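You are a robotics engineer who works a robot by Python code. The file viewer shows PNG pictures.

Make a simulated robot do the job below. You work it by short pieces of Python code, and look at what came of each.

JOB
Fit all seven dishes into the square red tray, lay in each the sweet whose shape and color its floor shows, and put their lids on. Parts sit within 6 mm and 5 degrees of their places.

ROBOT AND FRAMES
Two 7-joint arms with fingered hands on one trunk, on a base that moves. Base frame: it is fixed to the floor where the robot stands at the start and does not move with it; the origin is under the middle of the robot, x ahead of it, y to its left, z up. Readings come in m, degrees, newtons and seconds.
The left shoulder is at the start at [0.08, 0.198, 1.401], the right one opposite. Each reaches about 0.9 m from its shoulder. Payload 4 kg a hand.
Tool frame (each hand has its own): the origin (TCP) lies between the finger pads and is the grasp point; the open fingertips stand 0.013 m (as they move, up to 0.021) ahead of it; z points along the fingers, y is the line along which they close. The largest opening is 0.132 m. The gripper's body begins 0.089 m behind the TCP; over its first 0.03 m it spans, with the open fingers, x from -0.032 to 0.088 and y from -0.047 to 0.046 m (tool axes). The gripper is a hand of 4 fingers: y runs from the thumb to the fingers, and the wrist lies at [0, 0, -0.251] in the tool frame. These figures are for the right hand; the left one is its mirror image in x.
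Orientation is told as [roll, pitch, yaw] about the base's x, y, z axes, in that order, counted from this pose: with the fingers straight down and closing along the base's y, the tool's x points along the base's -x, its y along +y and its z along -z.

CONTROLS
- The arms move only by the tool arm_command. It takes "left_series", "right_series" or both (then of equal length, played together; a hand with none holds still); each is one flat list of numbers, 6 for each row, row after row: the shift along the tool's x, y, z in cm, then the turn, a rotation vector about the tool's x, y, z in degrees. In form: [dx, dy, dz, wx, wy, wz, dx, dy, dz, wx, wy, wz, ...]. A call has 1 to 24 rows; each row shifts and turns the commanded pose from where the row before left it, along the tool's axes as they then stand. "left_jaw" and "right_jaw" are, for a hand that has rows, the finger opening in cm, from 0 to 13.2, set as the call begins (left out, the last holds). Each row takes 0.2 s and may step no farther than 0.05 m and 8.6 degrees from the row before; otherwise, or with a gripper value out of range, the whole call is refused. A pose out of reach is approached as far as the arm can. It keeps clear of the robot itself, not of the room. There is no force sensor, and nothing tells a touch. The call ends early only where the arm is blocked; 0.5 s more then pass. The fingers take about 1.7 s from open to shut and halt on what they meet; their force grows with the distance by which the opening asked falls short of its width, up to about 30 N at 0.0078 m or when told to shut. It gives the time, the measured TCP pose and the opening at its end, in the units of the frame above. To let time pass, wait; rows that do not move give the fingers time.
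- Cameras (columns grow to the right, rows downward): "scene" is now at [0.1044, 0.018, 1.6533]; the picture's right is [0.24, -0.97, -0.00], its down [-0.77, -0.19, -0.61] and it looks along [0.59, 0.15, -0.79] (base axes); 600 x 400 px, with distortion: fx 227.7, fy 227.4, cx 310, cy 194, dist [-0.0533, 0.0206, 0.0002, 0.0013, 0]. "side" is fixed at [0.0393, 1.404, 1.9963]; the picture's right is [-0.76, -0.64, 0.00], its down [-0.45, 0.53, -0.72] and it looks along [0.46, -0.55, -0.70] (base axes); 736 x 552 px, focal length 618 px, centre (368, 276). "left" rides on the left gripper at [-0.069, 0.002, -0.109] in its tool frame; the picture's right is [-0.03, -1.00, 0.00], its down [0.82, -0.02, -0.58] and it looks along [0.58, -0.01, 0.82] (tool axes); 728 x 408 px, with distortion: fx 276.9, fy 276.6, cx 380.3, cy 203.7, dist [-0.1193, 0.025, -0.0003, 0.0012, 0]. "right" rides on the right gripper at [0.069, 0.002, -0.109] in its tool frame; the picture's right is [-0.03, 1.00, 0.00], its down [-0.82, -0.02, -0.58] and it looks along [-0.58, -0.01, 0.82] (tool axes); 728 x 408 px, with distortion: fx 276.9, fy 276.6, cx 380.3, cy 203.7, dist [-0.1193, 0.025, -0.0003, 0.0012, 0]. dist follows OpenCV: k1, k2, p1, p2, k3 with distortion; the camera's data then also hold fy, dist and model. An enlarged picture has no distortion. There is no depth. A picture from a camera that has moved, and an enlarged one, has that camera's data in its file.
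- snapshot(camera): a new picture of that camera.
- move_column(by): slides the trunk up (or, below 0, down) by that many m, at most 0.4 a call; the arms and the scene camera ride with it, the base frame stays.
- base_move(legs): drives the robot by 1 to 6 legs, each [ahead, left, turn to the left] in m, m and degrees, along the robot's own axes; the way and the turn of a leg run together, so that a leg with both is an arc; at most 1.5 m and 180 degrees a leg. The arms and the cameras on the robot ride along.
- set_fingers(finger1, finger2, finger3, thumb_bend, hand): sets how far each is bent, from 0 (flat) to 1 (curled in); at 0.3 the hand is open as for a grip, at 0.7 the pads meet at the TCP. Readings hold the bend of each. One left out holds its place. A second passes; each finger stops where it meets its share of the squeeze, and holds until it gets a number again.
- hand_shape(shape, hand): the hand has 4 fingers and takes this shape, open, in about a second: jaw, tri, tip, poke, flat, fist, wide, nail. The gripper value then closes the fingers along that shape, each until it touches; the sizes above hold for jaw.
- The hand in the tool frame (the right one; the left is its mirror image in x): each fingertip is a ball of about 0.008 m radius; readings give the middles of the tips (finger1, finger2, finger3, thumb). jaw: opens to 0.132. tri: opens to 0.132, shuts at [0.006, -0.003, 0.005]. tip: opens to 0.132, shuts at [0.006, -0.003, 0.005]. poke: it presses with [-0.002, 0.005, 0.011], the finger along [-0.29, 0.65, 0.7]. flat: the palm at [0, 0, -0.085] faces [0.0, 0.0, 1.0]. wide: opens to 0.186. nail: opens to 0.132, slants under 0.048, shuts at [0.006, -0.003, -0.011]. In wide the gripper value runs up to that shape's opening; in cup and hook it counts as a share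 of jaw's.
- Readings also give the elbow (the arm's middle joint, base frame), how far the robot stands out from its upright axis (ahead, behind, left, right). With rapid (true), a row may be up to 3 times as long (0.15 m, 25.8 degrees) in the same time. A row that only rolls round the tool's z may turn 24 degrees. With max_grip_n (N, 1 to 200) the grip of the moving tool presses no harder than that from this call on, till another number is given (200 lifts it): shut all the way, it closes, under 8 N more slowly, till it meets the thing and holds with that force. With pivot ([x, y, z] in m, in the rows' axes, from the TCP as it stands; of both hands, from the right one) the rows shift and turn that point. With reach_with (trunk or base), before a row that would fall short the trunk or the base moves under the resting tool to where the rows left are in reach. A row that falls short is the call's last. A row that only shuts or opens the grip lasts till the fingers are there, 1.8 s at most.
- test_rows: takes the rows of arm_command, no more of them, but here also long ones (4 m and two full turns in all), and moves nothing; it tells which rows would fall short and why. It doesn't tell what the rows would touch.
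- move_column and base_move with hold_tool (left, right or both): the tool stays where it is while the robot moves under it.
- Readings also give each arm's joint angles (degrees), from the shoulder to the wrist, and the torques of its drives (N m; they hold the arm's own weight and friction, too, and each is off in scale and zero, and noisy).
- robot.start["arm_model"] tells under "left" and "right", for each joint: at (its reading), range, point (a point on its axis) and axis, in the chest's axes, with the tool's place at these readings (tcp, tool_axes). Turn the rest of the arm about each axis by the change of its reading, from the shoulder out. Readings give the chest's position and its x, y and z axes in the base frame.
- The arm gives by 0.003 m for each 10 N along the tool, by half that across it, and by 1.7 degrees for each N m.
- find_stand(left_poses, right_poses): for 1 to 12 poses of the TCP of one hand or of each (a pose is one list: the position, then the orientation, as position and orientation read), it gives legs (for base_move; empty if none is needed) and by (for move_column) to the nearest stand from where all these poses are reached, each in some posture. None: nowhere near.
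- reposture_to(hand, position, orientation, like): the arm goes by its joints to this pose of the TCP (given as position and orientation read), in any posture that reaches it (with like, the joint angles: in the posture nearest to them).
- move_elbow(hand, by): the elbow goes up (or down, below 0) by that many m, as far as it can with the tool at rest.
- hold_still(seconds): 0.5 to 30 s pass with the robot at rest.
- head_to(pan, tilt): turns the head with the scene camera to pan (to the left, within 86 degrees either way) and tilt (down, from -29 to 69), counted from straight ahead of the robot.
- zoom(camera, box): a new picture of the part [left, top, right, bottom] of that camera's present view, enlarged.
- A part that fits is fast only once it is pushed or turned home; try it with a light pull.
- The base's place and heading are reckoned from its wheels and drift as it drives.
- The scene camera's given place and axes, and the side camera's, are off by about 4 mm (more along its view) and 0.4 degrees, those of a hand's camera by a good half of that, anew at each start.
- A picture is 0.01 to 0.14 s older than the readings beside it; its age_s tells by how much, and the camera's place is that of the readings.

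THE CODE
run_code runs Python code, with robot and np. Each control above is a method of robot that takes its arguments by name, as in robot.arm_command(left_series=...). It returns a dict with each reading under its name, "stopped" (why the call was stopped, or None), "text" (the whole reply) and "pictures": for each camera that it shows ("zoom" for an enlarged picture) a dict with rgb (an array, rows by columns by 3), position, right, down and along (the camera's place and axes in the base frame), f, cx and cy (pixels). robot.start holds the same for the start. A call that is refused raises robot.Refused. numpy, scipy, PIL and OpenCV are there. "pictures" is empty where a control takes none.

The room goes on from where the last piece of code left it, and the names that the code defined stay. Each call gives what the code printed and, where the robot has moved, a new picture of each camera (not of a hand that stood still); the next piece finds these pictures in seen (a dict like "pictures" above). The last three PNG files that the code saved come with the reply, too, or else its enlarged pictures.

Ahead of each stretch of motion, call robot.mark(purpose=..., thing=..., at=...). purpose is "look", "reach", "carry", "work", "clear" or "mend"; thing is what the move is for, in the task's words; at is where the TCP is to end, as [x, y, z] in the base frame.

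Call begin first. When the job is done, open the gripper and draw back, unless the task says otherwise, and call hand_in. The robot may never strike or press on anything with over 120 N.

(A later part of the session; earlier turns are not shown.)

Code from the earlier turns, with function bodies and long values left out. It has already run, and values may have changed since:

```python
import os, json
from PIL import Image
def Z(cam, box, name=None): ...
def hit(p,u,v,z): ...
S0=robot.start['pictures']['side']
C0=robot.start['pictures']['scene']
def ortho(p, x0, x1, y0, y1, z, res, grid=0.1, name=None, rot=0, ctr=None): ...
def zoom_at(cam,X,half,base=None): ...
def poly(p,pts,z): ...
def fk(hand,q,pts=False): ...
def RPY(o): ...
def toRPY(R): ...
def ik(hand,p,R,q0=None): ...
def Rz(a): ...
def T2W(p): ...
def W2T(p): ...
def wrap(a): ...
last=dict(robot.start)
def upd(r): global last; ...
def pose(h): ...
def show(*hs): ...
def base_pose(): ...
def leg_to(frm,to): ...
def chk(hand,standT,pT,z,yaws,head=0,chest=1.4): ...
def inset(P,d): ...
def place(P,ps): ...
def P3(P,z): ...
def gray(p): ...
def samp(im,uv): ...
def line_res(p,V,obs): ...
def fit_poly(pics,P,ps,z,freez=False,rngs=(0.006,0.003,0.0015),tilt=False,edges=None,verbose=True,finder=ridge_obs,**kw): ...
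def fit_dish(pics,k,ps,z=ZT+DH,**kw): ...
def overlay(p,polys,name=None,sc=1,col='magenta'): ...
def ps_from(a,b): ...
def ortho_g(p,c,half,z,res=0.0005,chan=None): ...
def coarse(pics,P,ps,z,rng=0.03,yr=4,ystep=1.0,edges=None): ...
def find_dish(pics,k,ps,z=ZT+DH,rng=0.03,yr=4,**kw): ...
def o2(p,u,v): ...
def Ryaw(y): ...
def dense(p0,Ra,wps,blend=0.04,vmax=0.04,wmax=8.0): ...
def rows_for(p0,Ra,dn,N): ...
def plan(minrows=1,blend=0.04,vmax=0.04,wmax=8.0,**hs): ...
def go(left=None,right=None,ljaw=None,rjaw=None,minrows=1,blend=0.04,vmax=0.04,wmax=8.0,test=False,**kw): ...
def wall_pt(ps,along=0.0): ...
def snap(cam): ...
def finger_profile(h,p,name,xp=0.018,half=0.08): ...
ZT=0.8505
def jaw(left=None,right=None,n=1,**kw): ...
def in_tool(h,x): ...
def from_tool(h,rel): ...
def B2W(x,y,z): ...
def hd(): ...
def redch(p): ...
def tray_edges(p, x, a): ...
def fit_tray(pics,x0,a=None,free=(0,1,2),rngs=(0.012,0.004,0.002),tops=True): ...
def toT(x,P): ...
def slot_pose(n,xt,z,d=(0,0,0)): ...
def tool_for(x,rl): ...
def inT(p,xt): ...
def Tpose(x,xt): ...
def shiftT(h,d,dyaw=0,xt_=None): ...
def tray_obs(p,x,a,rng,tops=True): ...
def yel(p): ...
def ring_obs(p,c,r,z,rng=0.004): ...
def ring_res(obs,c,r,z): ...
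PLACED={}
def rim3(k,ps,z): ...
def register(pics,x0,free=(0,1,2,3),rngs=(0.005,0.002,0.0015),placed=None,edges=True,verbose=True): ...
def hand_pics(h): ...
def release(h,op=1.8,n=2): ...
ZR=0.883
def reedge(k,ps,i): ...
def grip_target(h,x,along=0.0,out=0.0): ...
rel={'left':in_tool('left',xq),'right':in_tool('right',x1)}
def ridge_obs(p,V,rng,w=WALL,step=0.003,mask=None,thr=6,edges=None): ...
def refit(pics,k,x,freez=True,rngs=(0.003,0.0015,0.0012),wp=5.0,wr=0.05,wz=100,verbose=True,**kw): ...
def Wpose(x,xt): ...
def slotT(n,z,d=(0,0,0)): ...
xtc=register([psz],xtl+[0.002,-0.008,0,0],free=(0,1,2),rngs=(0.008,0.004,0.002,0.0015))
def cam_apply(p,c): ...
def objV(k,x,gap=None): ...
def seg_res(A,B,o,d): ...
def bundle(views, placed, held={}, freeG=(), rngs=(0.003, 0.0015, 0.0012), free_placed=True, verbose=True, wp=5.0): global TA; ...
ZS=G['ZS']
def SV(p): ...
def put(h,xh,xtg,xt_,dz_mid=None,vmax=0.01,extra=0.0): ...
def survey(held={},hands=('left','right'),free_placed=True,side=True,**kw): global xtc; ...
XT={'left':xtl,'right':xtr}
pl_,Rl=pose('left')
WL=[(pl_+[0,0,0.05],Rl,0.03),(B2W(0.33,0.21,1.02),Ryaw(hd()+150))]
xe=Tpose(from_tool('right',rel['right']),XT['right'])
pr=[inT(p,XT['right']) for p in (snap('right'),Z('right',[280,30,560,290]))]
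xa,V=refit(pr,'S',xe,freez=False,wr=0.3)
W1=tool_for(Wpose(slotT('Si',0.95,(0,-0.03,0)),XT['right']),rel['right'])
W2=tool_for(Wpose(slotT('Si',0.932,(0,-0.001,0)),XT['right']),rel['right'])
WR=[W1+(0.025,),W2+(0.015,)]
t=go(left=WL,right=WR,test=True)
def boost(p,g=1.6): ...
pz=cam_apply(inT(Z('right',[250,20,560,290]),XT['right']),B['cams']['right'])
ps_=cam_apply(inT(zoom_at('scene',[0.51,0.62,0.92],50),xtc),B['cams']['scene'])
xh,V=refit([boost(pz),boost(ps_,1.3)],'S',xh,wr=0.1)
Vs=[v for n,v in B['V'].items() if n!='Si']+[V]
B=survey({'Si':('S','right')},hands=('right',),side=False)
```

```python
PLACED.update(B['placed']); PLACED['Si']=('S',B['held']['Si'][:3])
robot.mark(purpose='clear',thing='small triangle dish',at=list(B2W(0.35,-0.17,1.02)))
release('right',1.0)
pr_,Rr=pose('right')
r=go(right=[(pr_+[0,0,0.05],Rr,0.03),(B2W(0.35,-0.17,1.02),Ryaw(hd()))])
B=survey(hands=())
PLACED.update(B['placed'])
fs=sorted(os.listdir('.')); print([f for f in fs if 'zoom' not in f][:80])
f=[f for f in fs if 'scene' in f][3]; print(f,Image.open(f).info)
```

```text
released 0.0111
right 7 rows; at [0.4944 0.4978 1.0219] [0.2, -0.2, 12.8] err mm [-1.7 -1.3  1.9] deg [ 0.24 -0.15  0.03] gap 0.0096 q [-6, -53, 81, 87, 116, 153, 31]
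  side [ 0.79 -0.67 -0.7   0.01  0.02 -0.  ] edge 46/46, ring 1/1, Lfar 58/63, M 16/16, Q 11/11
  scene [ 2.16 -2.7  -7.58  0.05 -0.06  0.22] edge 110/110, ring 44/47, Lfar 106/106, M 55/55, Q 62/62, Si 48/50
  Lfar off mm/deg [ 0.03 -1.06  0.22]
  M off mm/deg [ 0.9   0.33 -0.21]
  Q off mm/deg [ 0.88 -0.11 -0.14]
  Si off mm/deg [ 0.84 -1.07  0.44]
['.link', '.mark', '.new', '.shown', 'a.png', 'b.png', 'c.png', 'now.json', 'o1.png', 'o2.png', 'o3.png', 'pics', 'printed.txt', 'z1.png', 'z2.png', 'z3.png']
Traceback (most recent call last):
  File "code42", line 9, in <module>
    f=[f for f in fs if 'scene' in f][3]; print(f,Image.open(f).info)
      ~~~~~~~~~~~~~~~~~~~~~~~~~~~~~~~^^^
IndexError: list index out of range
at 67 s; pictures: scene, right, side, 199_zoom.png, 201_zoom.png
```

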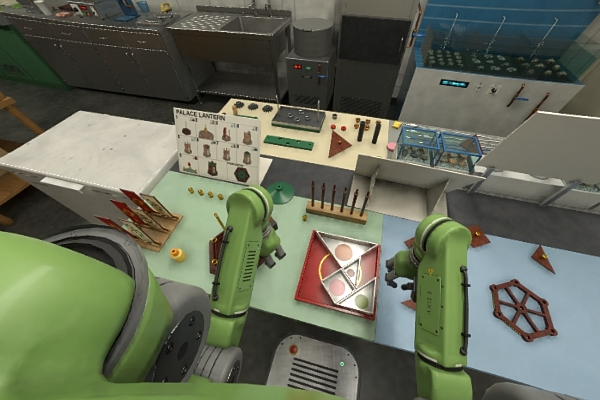

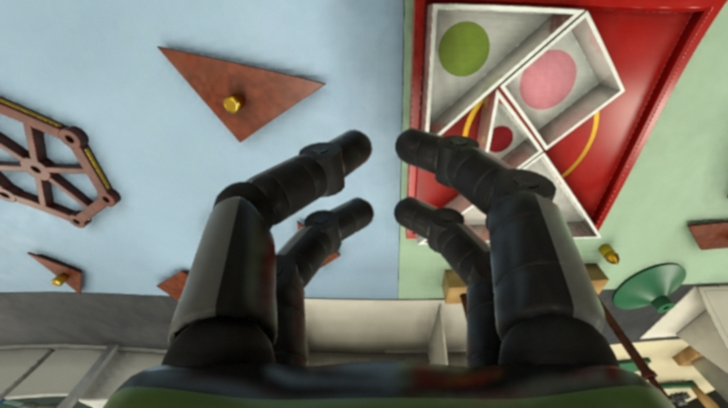

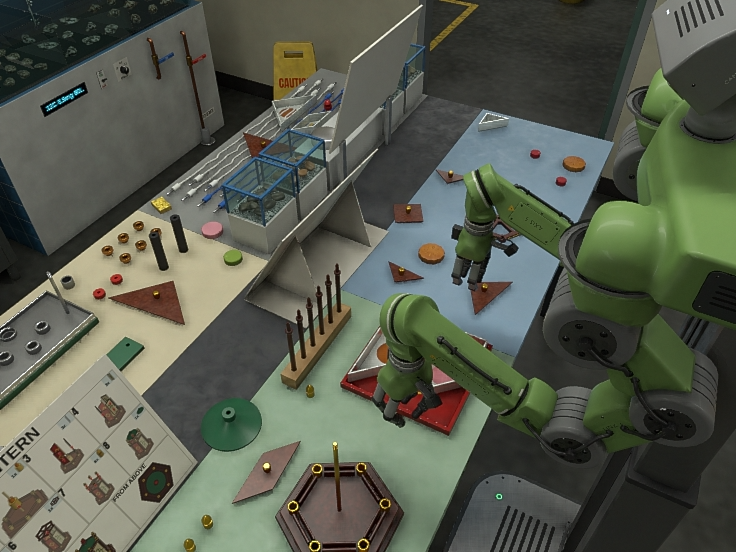

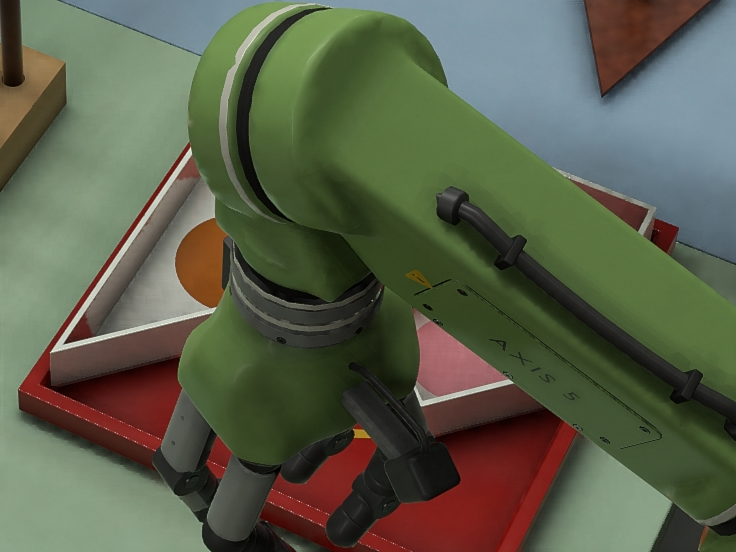

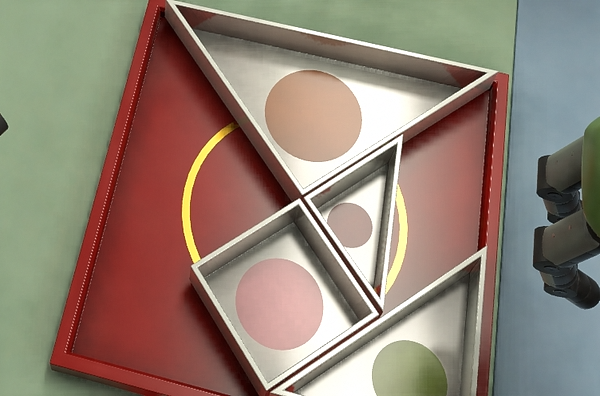

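```python
fs=sorted(os.listdir('pics')); print([f for f in fs if 'zoom' not in f])
f=[f for f in fs if 'scene' in f][2]; print(f,Image.open('pics/'+f).info)
```

```text
['000_left.json', '000_left.png', '000_right.json', '000_right.png', '000_scene.json', '000_scene.png', '000_side.json', '000_side.png', '001_left.json', '001_left.png', '001_right.json', '001_right.png', '001_scene.json', '001_scene.png', '001_side.json', '001_side.png', '021_left.json', '021_left.png', '021_right.json', '021_right.png', '021_scene.json', '021_scene.png', '021_side.json', '021_side.png', '022_right.json', '022_right.png', '025_scene.json', '025_scene.png', '030_left.json', '030_left.png', '030_right.json', '030_right.png', '030_scene.json', '030_scene.png', '030_side.json', '030_side.png', '036_left.json', '036_left.png', '036_right.json', '036_right.png', '036_scene.json', '036_scene.png', '036_side.json', '036_side.png', '039_left.json', '039_left.png', '039_right.json', '039_right.png', '039_scene.json', '039_scene.png', '039_side.json', '039_side.png', '040_right.json', '040_right.png', '041_left.json', '041_left.png', '048_left.json', '048_left.png', '049_right.json', '049_right.png', '051_left.json', '051_left.png', '051_right.json', '051_right.png', '051_scene.json', '051_scene.png', '051_side.json', '051_side.png', '052_left.json', '052_left.png', '053_right.json', '053_right.png', '055_left.json', '055_left.png', '056_right.json', '056_right.png', '058_left.json', '058_left.png', '058_right.json', '058_right.png', '058_scene.json', '058_scene.png', '058_side.json', '058_side.png', '062_left.json', '062_left.png', '063_right.json', '063_right.png', '064_left.json', '064_left.png', '064_right.json', '064_right.png', '064_scene.json', '064_scene.png', '064_side.json', '064_side.png',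 '065_left.json', '065_left.png', '066_right.json', '066_right.png', '067_scene.json', '067_scene.png', '075_left.json', '075_left.png', '075_right.json', '075_right.png', '075_scene.json', '075_scene.png', '075_side.json', '075_side.png', '076_left.json', '076_left.png', '079_scene.json', '079_scene.png', '084_scene.json', '084_scene.png', '086_left.json', '086_left.png', '086_right.json', '086_right.png', '086_scene.json', '086_scene.png', '086_side.json', '086_side.png', '089_scene.json', '089_scene.png', '091_right.json', '091_right.png', '092_left.json', '092_left.png', '092_right.json', '092_right.png', '092_scene.json', '092_scene.png', '092_side.json', '092_side.png', '095_left.json', '095_left.png', '095_right.json', '095_right.png', '095_scene.json', '095_scene.png', '095_side.json', '095_side.png', '097_right.json', '097_right.png', '102_right.json', '102_right.png', '108_left.json', '108_left.png', '108_right.json', '108_right.png', '108_scene.json', '108_scene.png', '108_side.json', '108_side.png', '111_scene.json', '111_scene.png', '115_left.json', '115_left.png', '115_right.json', '115_right.png', '115_scene.json', '115_scene.png', '115_side.json', '115_side.png', '116_right.json', '116_right.png', '118_scene.json', '118_scene.png', '123_left.json', '123_left.png', '123_right.json', '123_right.png', '123_scene.json', '123_scene.png', '123_side.json', '123_side.png', '124_right.json', '124_right.png', '126_left.json', '126_left.png', '129_right.json', '129_right.png', '131_right.json', '131_right.png', '132_left.json', '132_left.png', '133_left.json', '133_left.png', '133_right.json', '133_right.png', '133_scene.json', '133_scene.png', '133_side.json', '133_side.png', '136_left.json', '136_left.png', '138_right.json', '138_right.png', '140_left.json', '140_left.png',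 '140_right.json', '140_right.png', '140_scene.json', '140_scene.png', '140_side.json', '140_side.png', '142_left.json', '142_left.png', '147_left.json', '147_left.png', '147_right.json', '147_right.png', '147_scene.json', '147_scene.png', '147_side.json', '147_side.png', '149_left.json', '149_left.png', '154_scene.json', '154_scene.png', '156_left.json', '156_left.png', '156_right.json', '156_right.png', '156_scene.json', '156_scene.png', '156_side.json', '156_side.png', '157_right.json', '157_right.png', '163_scene.json', '163_scene.png', '165_left.json', '165_left.png', '169_right.json', '169_right.png', '173_left.json', '173_left.png', '173_right.json', '173_right.png', '173_scene.json', '173_scene.png', '173_side.json', '173_side.png', '175_right.json', '175_right.png', '180_scene.json', '180_scene.png', '182_right.json', '182_right.png', '186_left.json', '186_left.png', '186_right.json', '186_right.png', '186_scene.json', '186_scene.png', '186_side.json', '186_side.png', '190_scene.json', '190_scene.png', '192_right.json', '192_right.png', '196_left.json', '196_left.png', '196_right.json', '196_right.png', '196_scene.json', '196_scene.png', '196_side.json', '196_side.png', '200_scene.json', '200_scene.png', '202_left.json', '202_left.png', '202_right.json', '202_right.png', '202_scene.json', '202_scene.png', '202_side.json', '202_side.png']
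Traceback (most recent call last):
  File "code43", line 2, in <module>
    f=[f for f in fs if 'scene' in f][2]; print(f,Image.open('pics/'+f).info)
                                                  ~~~~~~~~~~^^^^^^^^^^^
PIL.UnidentifiedImageError: cannot identify image file 'pics/001_scene.json'
at 67 s; pictures: none, as the robot has not moved
```

```python
def loadpic(n):
    j=json.load(open('pics/%s.json'%n)); p={k:(np.array(v) if isinstance(v,list) else v) for k,v in j.items()}; p['rgb']=np.array(Image.open('pics/%s.png'%n).convert('RGB')); return p
p21=loadpic('115_scene'); print({k:v for k,v in p21.items() if k!='rgb'})
XT0=np.array([0.509,0.660,12.1,ZT])
def orthoT(p,x0,x1,y0,y1,z,res,grid,name,xt_=None,gam=0.6):
    q=inT(p,XT0 if xt_ is None else xt_); q['rgb']=(255*(p['rgb']/255.)**gam).astype(np.uint8); return ortho(q,x0,x1,y0,y1,z,res,grid,name)
orthoT(p21,-1.0,3.2,-3.0,1.6,0.0,0.005,0.4,'a.png'); orthoT(C0,-1.2,2.6,-3.0,0.2,0.0,0.004,0.2,'b.png'); orthoT(S0,-1.2,2.8,-3.4,0.4,0.0,0.004,0.2,'c.png');
```

```text
{'position': array([ 0.5273, -0.1256,  1.6562]), 'right': array([ 0.4352, -0.9003, -0.0009]), 'down': array([-0.7147, -0.3448, -0.6086]), 'along': array([ 0.5476,  0.2655, -0.7935]), 'f': 227.7, 'cx': 310.0, 'cy': 194.0, 'fy': 227.4, 'dist': array([-0.0533,  0.0206,  0.0002,  0.0013,  0.    ]), 'model': 'radial', 'age_s': 0.053}
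at 67 s; pictures: a.png, b.png, c.png
```

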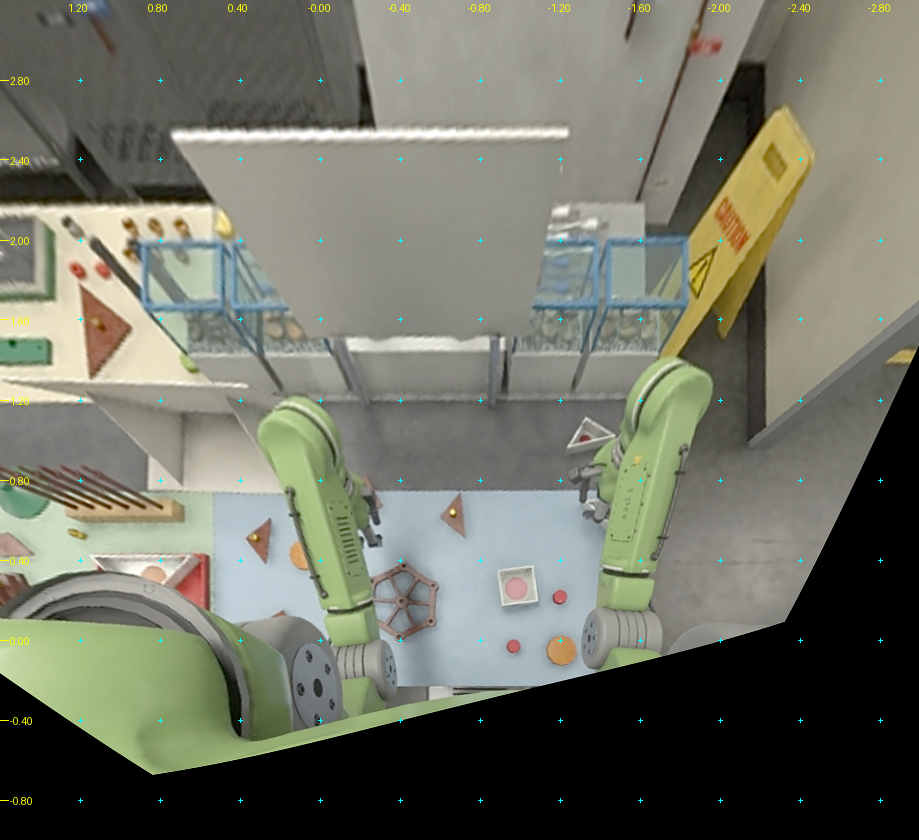

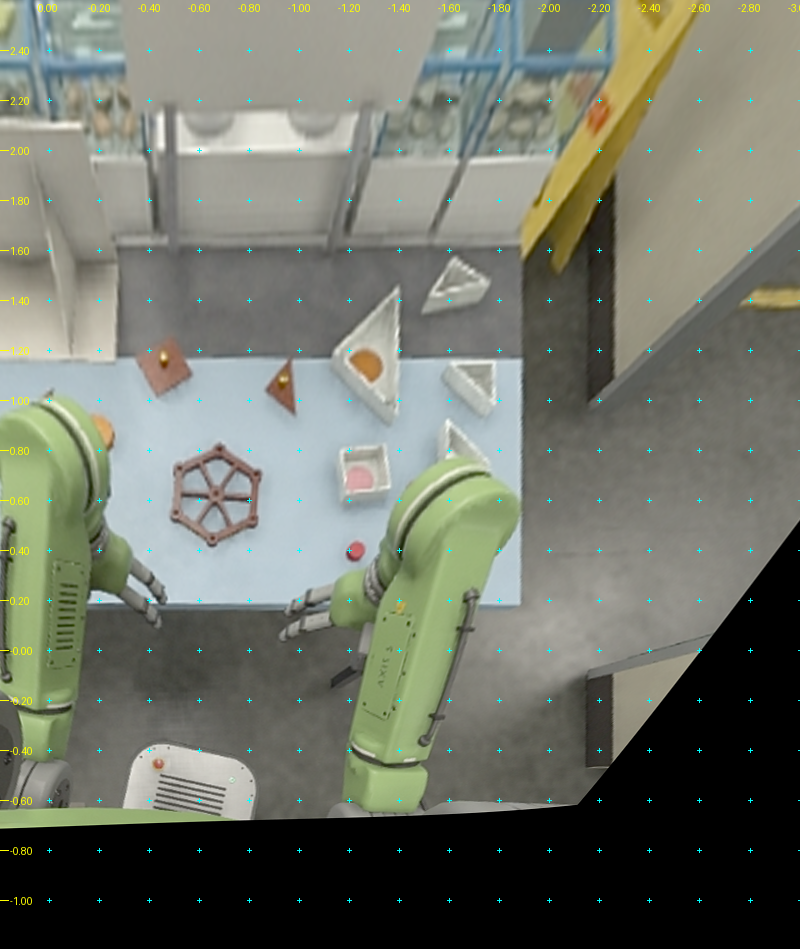

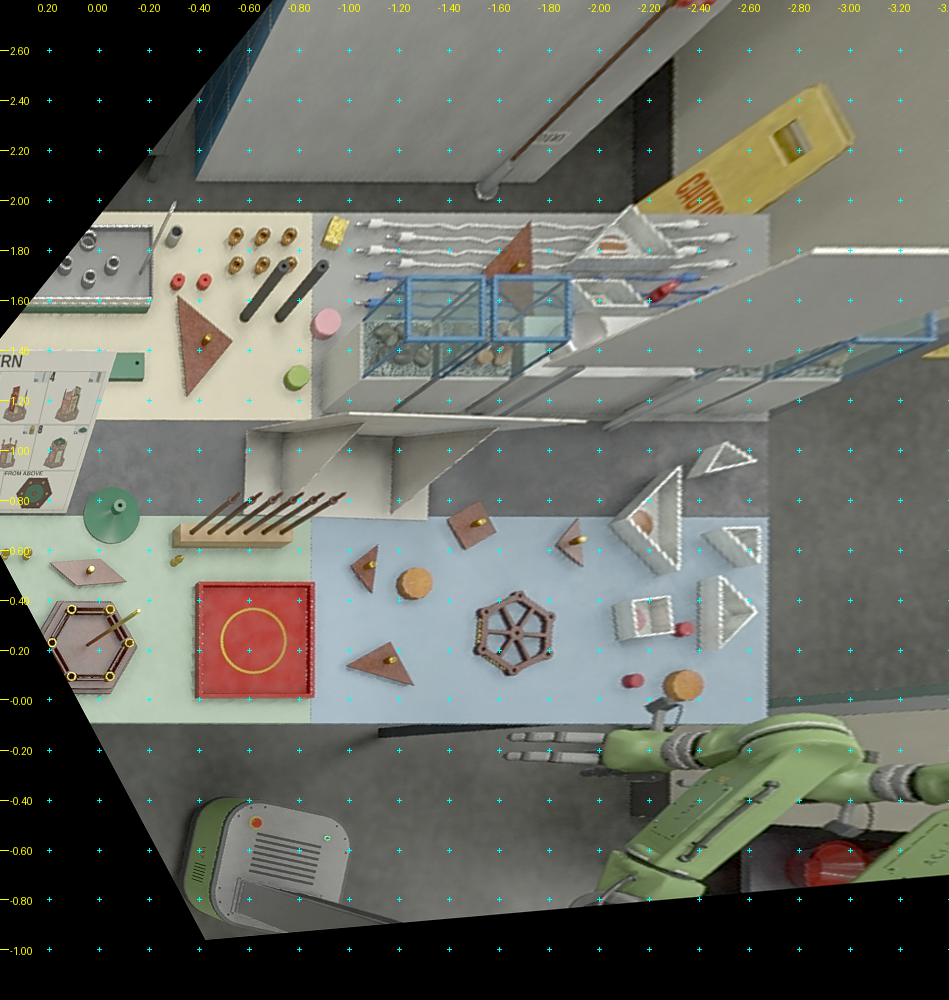

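```python
a=orthoT(loadpic('115_right'),-1.6,1.8,-2.8,-0.6,0.0,0.005,0.2,None,gam=0.5)
b=orthoT(loadpic('064_right'),-1.6,1.8,-2.8,-0.6,0.0,0.005,0.2,None,gam=0.5)
c=orthoT(loadpic('064_left'),-2.2,1.2,-2.2,0.0,0.0,0.005,0.2,None,gam=0.5)
I=Image.new('RGB',(a.width*3,a.height)); [I.paste(x,(i*a.width,0)) for i,x in enumerate((a,b,c))]; I.save('a.png')
def gam(p,g=0.5): return Image.fromarray((255*(p['rgb']/255.)**g).astype(np.uint8))
gam(loadpic('115_right')).crop((60,180,400,408)).resize((1020,684),Image.LANCZOS).save('b.png')
orthoT(snap('scene'),-1.2,3.0,-1.2,3.6,0.0,0.006,0.4,'c.png');
```

```text
at 67 s; pictures: a.png, b.png, c.png
```

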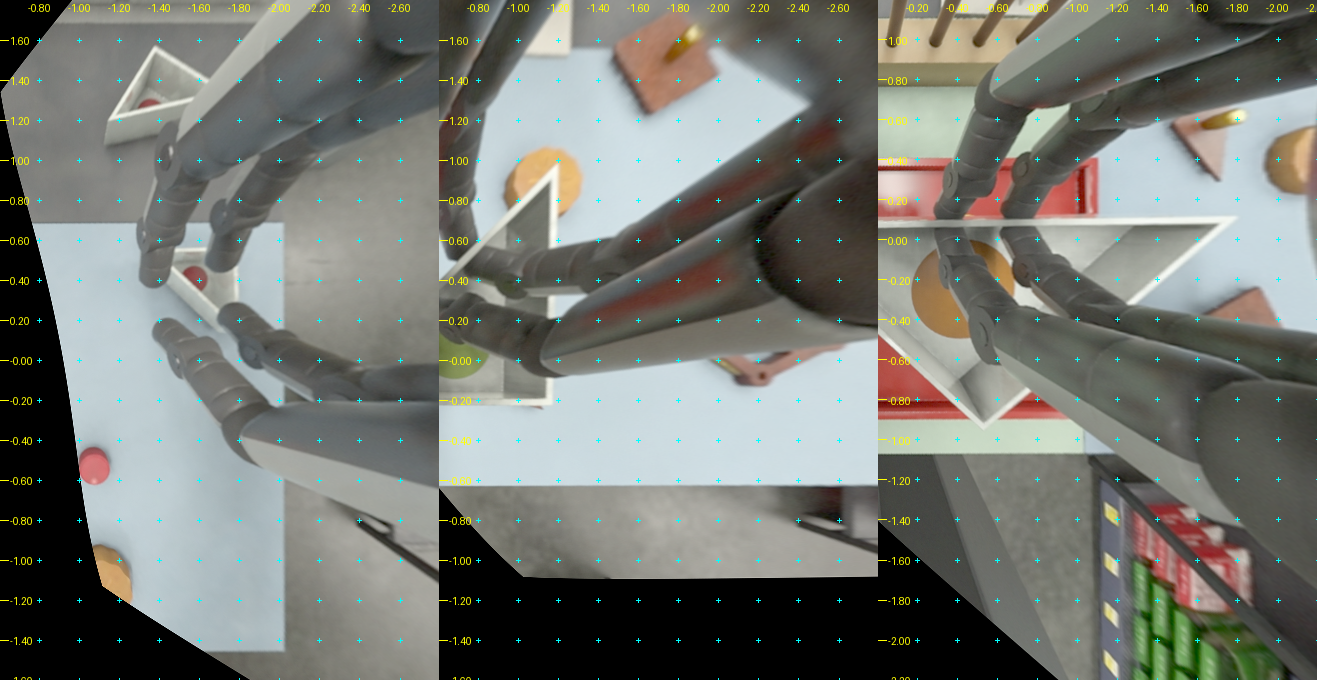

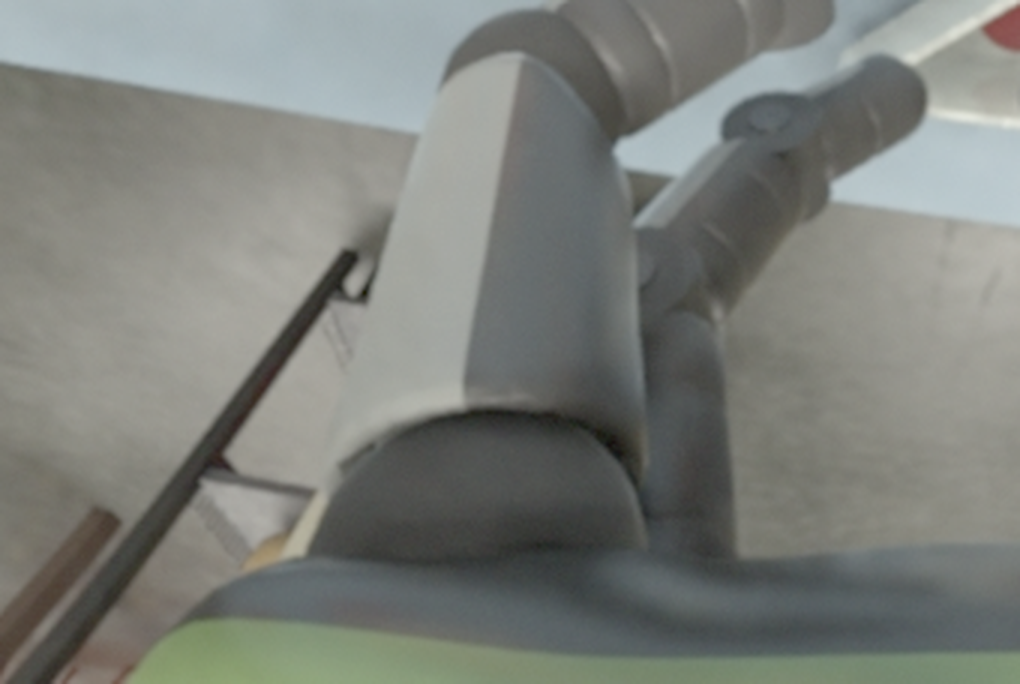

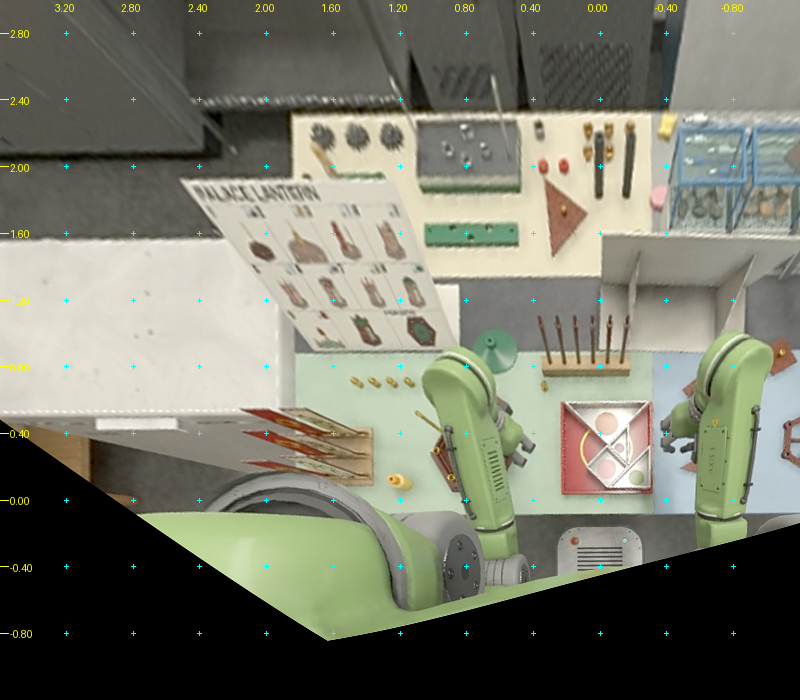

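```python
ps_=loadpic('115_side'); gam(ps_,0.45).crop((560,0,736,300)).resize((528,900),Image.LANCZOS).save('a.png')
gam(loadpic('064_right')).crop((0,150,240,408)).resize((720,774),Image.LANCZOS).save('b.png')
gam(loadpic('039_left')).crop((560,150,728,408)).resize((504,774),Image.LANCZOS).save('c.png')
def Tpt(p,u,v,z=0): return toT(XT0,hit(p,u,v,z))
print(Tpt(loadpic('115_right'),60+350/3,180+255/3),Tpt(loadpic('115_right'),60+105/3,180+515/3),Tpt(loadpic('039_left'),620,262),Tpt(loadpic('064_right'),52,262),Tpt(loadpic('064_left'),182,255))
```

```text
[-0.8175 -2.4054] [-2.0764 -4.0126] [-0.8039 -2.4012] [-0.8133 -2.6513] [-1.082  -1.0625]
at 67 s; pictures: a.png, b.png, c.png
```

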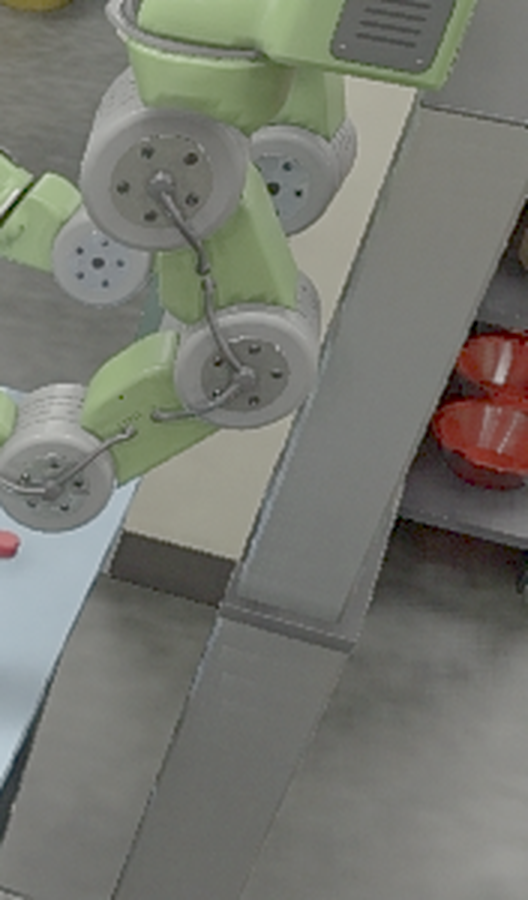

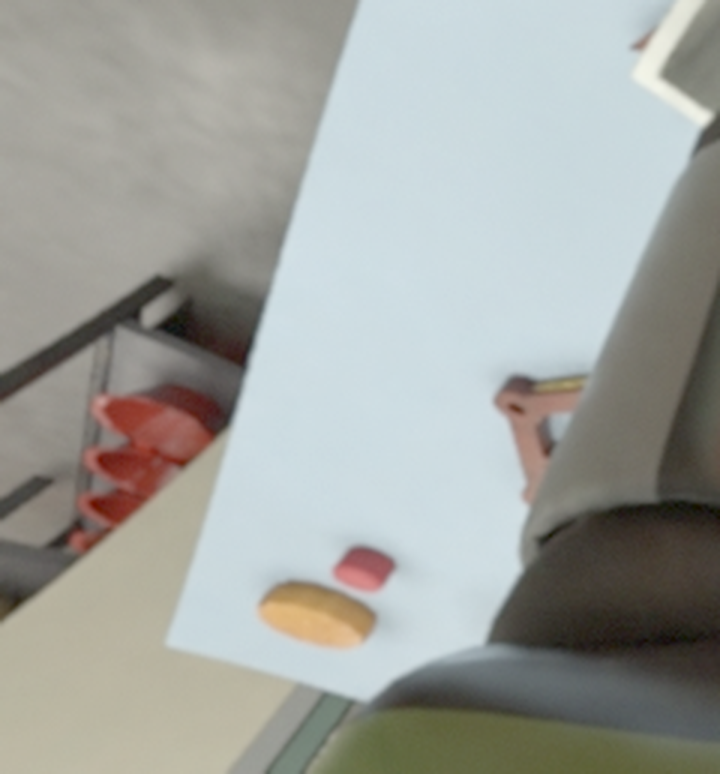

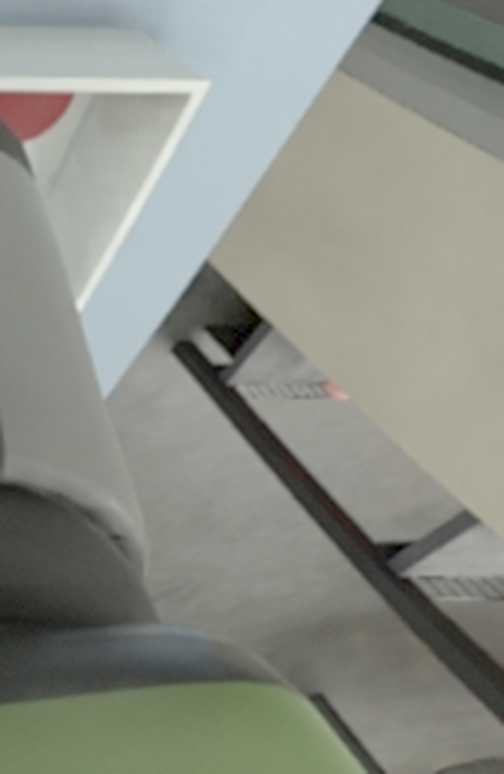

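```python
XO=np.array([0.501,0.665,12.4,ZT])   # the table frame in the present wheel frame
def TW(p): return np.r_[XO[:2]+Rz(XO[2])@np.array(p[:2],float),XO[2]+p[2]]
def baseT(): b=base_pose(); return np.r_[toT(XO,b),wrap(b[2]-XO[2])]
def drive(pts,**kw):
    frm=base_pose();legs=[]
    for p in pts: to=TW(p); legs.append(leg_to(frm,to)); frm=to
    print('legs',np.round(legs,3).tolist()); r=upd(robot.base_move(legs=legs,**kw)); print('at T',baseT().round(3),'t',last['time_s'],last['stands out']); return r
print(baseT())
robot.mark(purpose='reach',thing='large triangle dish and parallelogram dish on the far side',at=[*TW((0.89,-0.87,0))[:2],0.88])
r=drive([(-0.56,-1.46,0),(0.35,-1.58,0)])
orthoT(snap('scene'),0.0,2.8,-2.8,0.4,0.0,0.004,0.2,'a.png',XO);
```

```text
[-0.392   0.0072  0.373 ]
legs [[-0.173, -1.467, -0.373], [0.91, -0.12, 0.0]]
at T [ 0.344 -1.559  1.068] t 79.3 [0.411, 0.275, 0.275, 0.275]
at 79 s; pictures: scene, right, left, side, a.png
```

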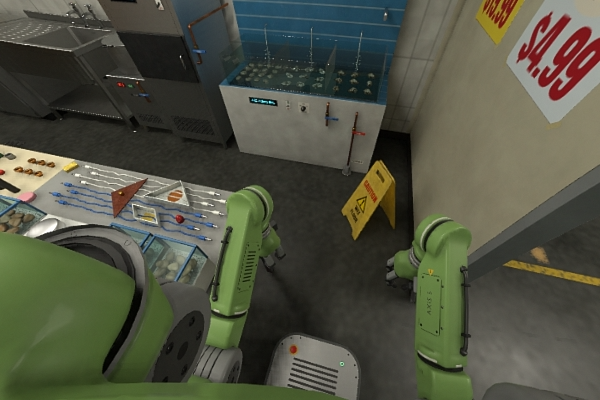

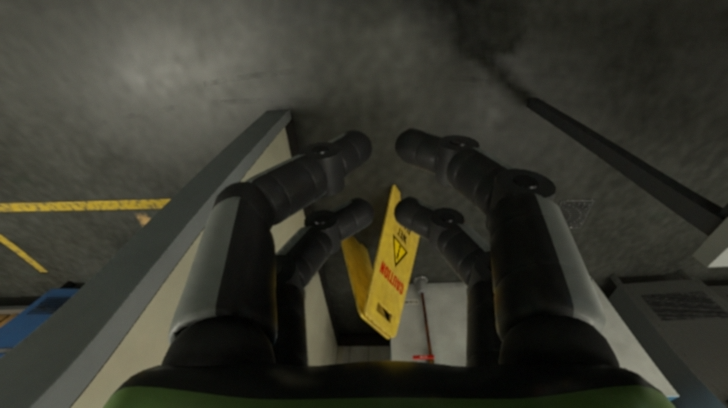

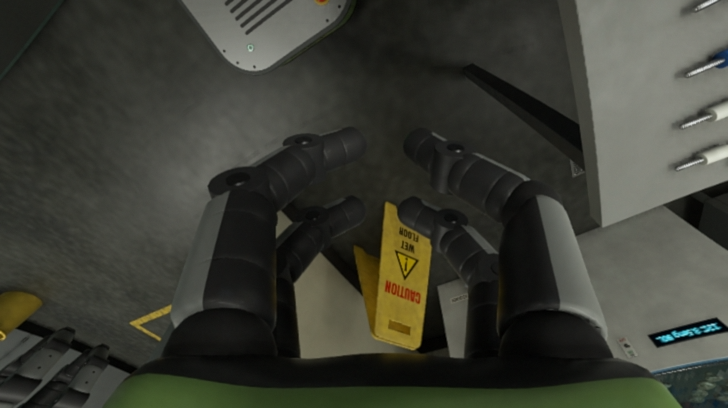

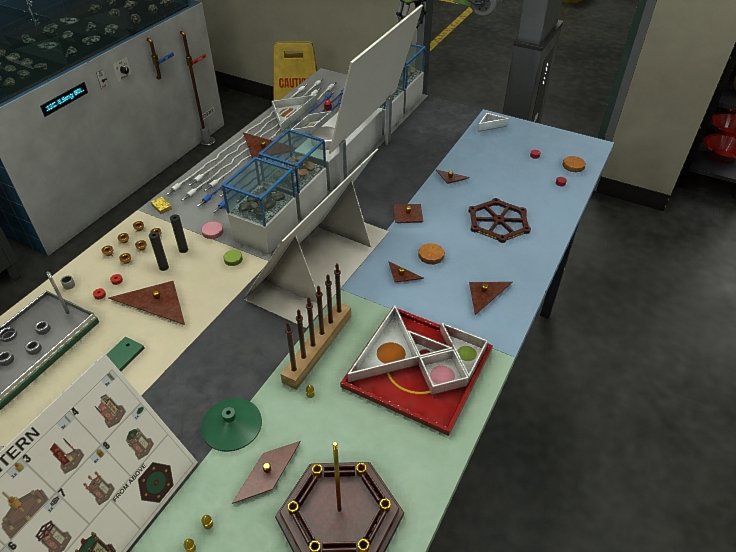

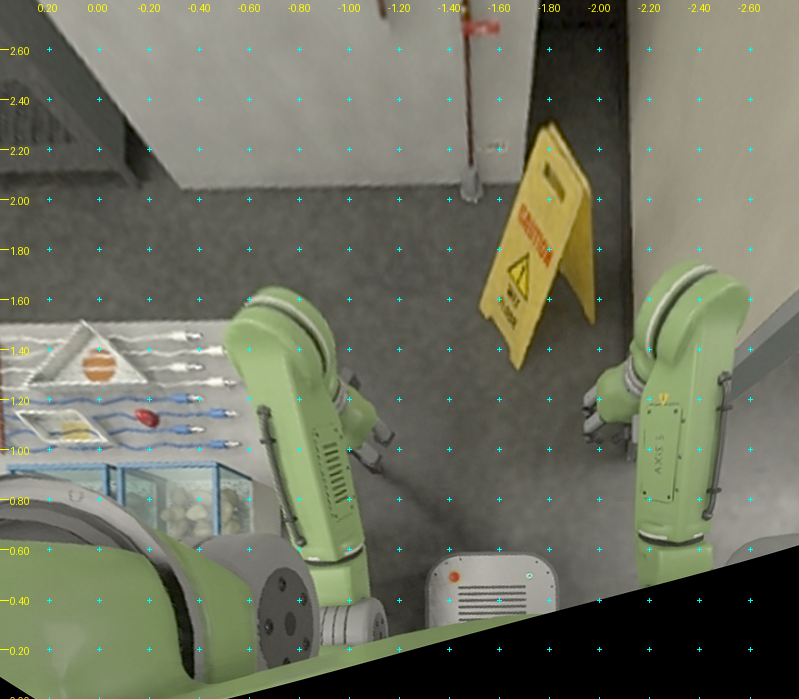

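```python
pc=snap('scene');pr=snap('right');pl=snap('left')
def TP(p,u,v,z=0): return toT(XO,hit(p,u,v,z)).round(3)
print('leg',TP(pr,528,102),TP(pl,465,68),'sign near foot',TP(pr,394,185),TP(pl,387,203),TP(pc,355,239),'sign far foot',TP(pc,342,212),'wall',TP(pr,290,112),'table corner',TP(pl,602,226,0.85),TP(pl,571,60,0.85))
a=Z('scene',[100,150,250,250]); Image.fromarray(a['rgb']).resize((1200,792),Image.LANCZOS).save('a.png'); fa=a
orthoT(a,0.6,1.1,-1.25,-0.45,0.883,0.0008,0.05,'b.png',XO,1.0)
b=Z('scene',[320,140,420,250]); gam(b,0.7).save('c.png')
```

```text
leg [ 0.918 -1.109] [ 0.908 -1.105] sign near foot [ 1.322 -1.656] [ 1.333 -1.657] [ 1.329 -1.677] sign far foot [ 1.556 -1.531] wall [ 0.962 -2.095] table corner [ 0.967 -1.144] [ 0.721 -1.164]
at 79 s; pictures: a.png, b.png, c.png
```

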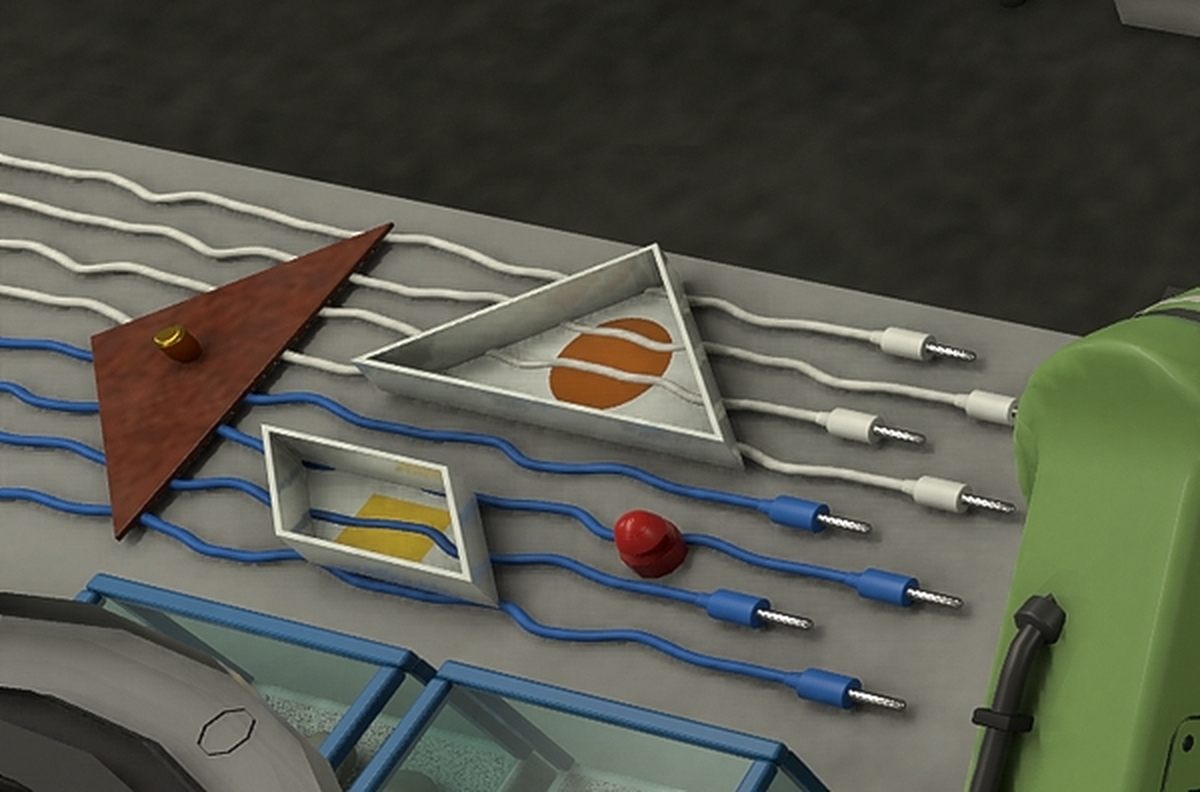

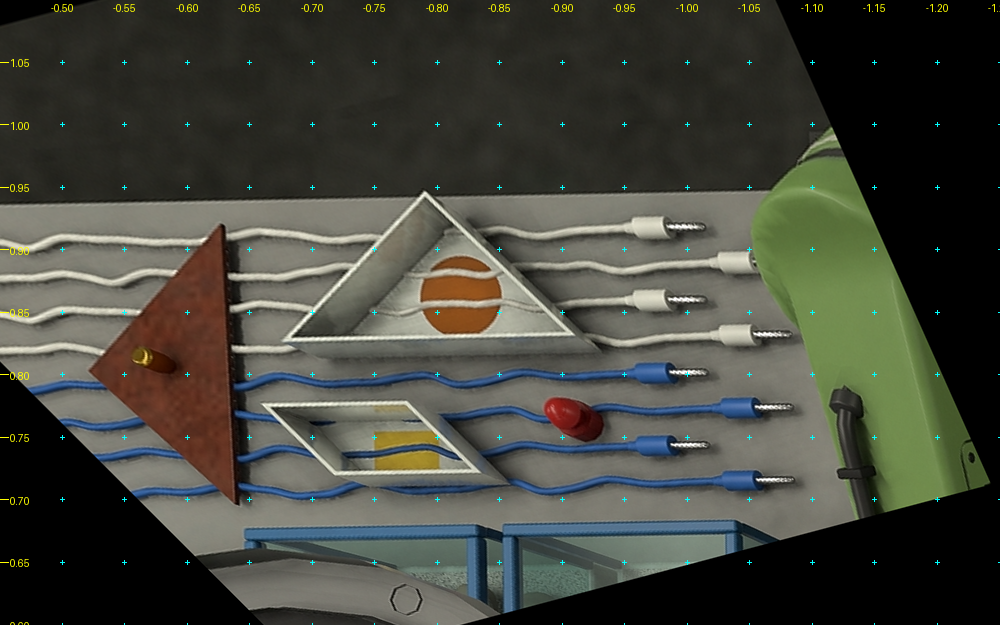

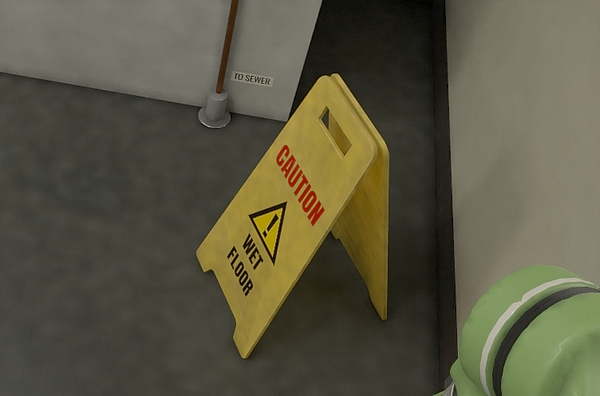

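```python
r=drive([(0.915,-1.462,0),(1.27,-1.107,90),(1.29,-0.845,180)])
pc=snap('scene'); orthoT(pc,0.3,1.3,-1.3,0.3,0.883,0.0013,0.1,'a.png',XO,1.0);
```

```text
legs [[0.572, 0.092, -1.068], [0.558, 0.0, 90.0], [0.19, -0.221, 90.0]]
at T [  1.289  -0.861 178.04 ] t 90.6 [0.408, 0.275, 0.277, 0.275]
at 91 s; pictures: scene, right, left, side, a.png
```

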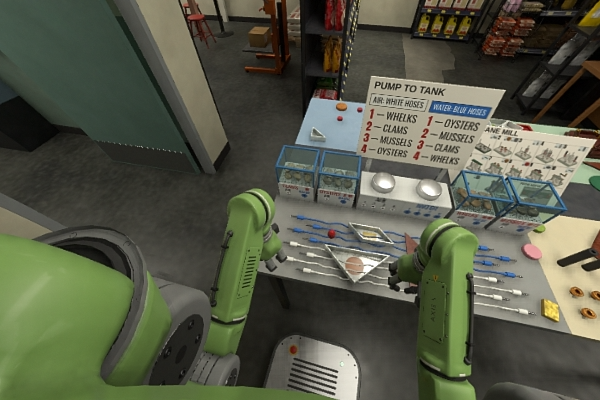

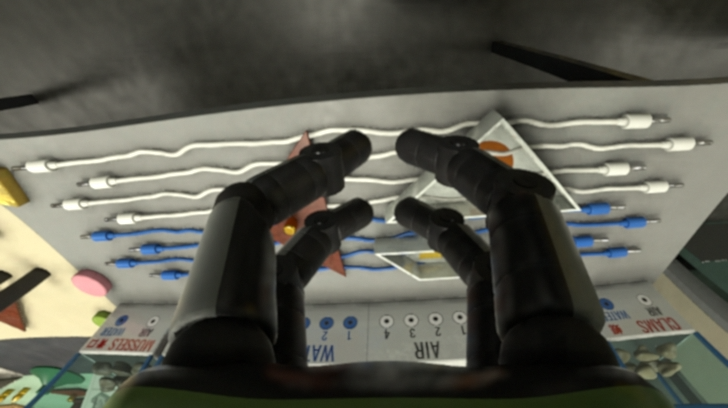

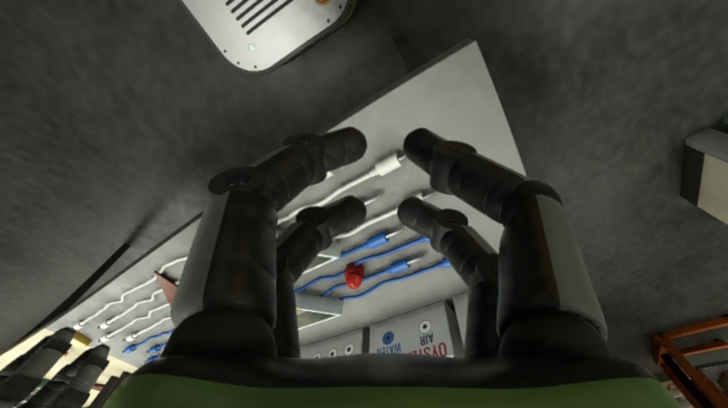

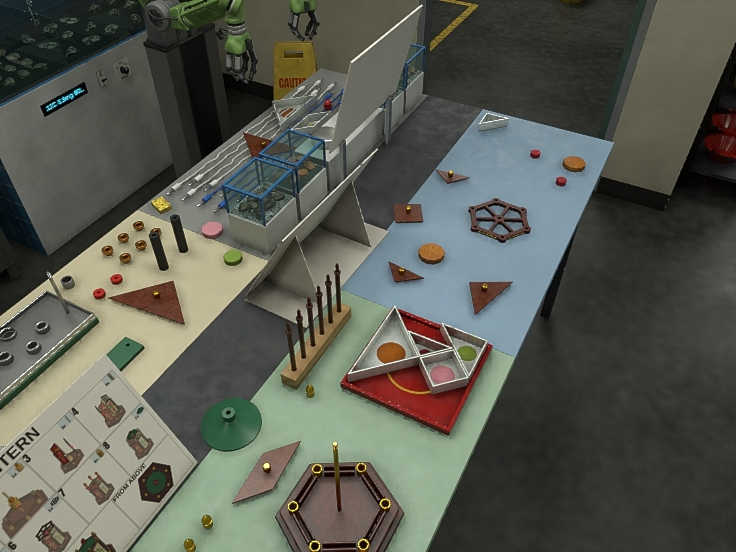

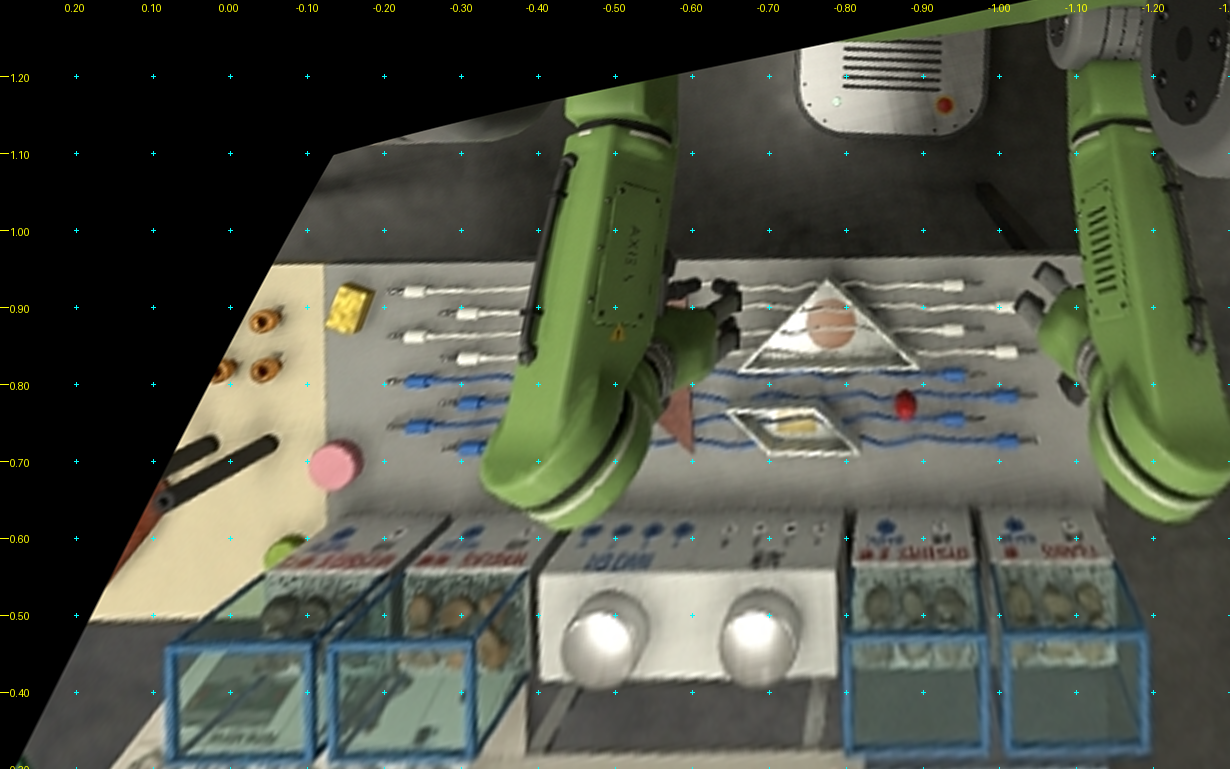

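```python
cz=Z('scene',[305,205,425,290])
xl_,V1=find_dish([cz],'L',TW((0.817,-0.778,90+180)),z=ZR,rng=0.02); xp_,V2=find_dish([cz],'P',TW((0.772,-0.702,90)),z=ZR,rng=0.02)
overlay(cz,[V1,V2],'a.png',2)
pr=Z('right',[350,90,620,300]); find_dish([pr],'L',xl_[:3],z=ZR+0.002,rng=0.02); find_dish([pr],'P',xp_[:3],z=ZR+0.002,rng=0.02)
def W2B(p): b=base_pose(); return Rz(-b[2])@(np.array(p[:2])-b[:2])
gl=wall_pt(xl_); gr=wall_pt(xp_,-0.024); print(W2B(gl),W2B(gr),xl_[2]-hd(),xp_[2]-hd()); show()
```

```text
fit [  1.467    0.0827 283.3191   0.883    0.       0.    ] n [72, 50, 35] med [0.09, 0.1, 0.2] w 0.0028
fit [  1.4023   0.1477 103.0833   0.883    0.       0.    ] n [31, 22, 34, 21] med [0.06, 0.04, 0.11, 0.02] w 0.0029
fit [  1.4695   0.0757 283.6356   0.885    0.       0.    ] n [0, 50, 19] med [-0.81, 0.04, 0.0] w 0.0036
fit [  1.4078   0.139  103.3512   0.885    0.       0.    ] n [22, 22, 16, 0] med [-0.06, 0.0, -0.12, None] w 0.0036
[ 0.4705 -0.0692] [ 0.5258 -0.1207] 452.8789185490565 272.6431846467021
left [1.6641, -0.1539, 1.0224] [0.0, 0.2, -19.9] gap 0.0165 q [0.8, -52.9, 72.1, 99.4, 105.7, 163.7, -15.4]
right [1.5788, 0.2154, 1.0248] [0.3, -0.3, -169.5] gap 0.0096 q [-3.9, -54.9, 80.8, 89.6, 116.4, 152.8, 30.0]
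t 90.6 base [1.9526, 0.1134, -169.6] chest [1.9445, 0.1004, 1.41]
at 91 s; pictures: a.png
```

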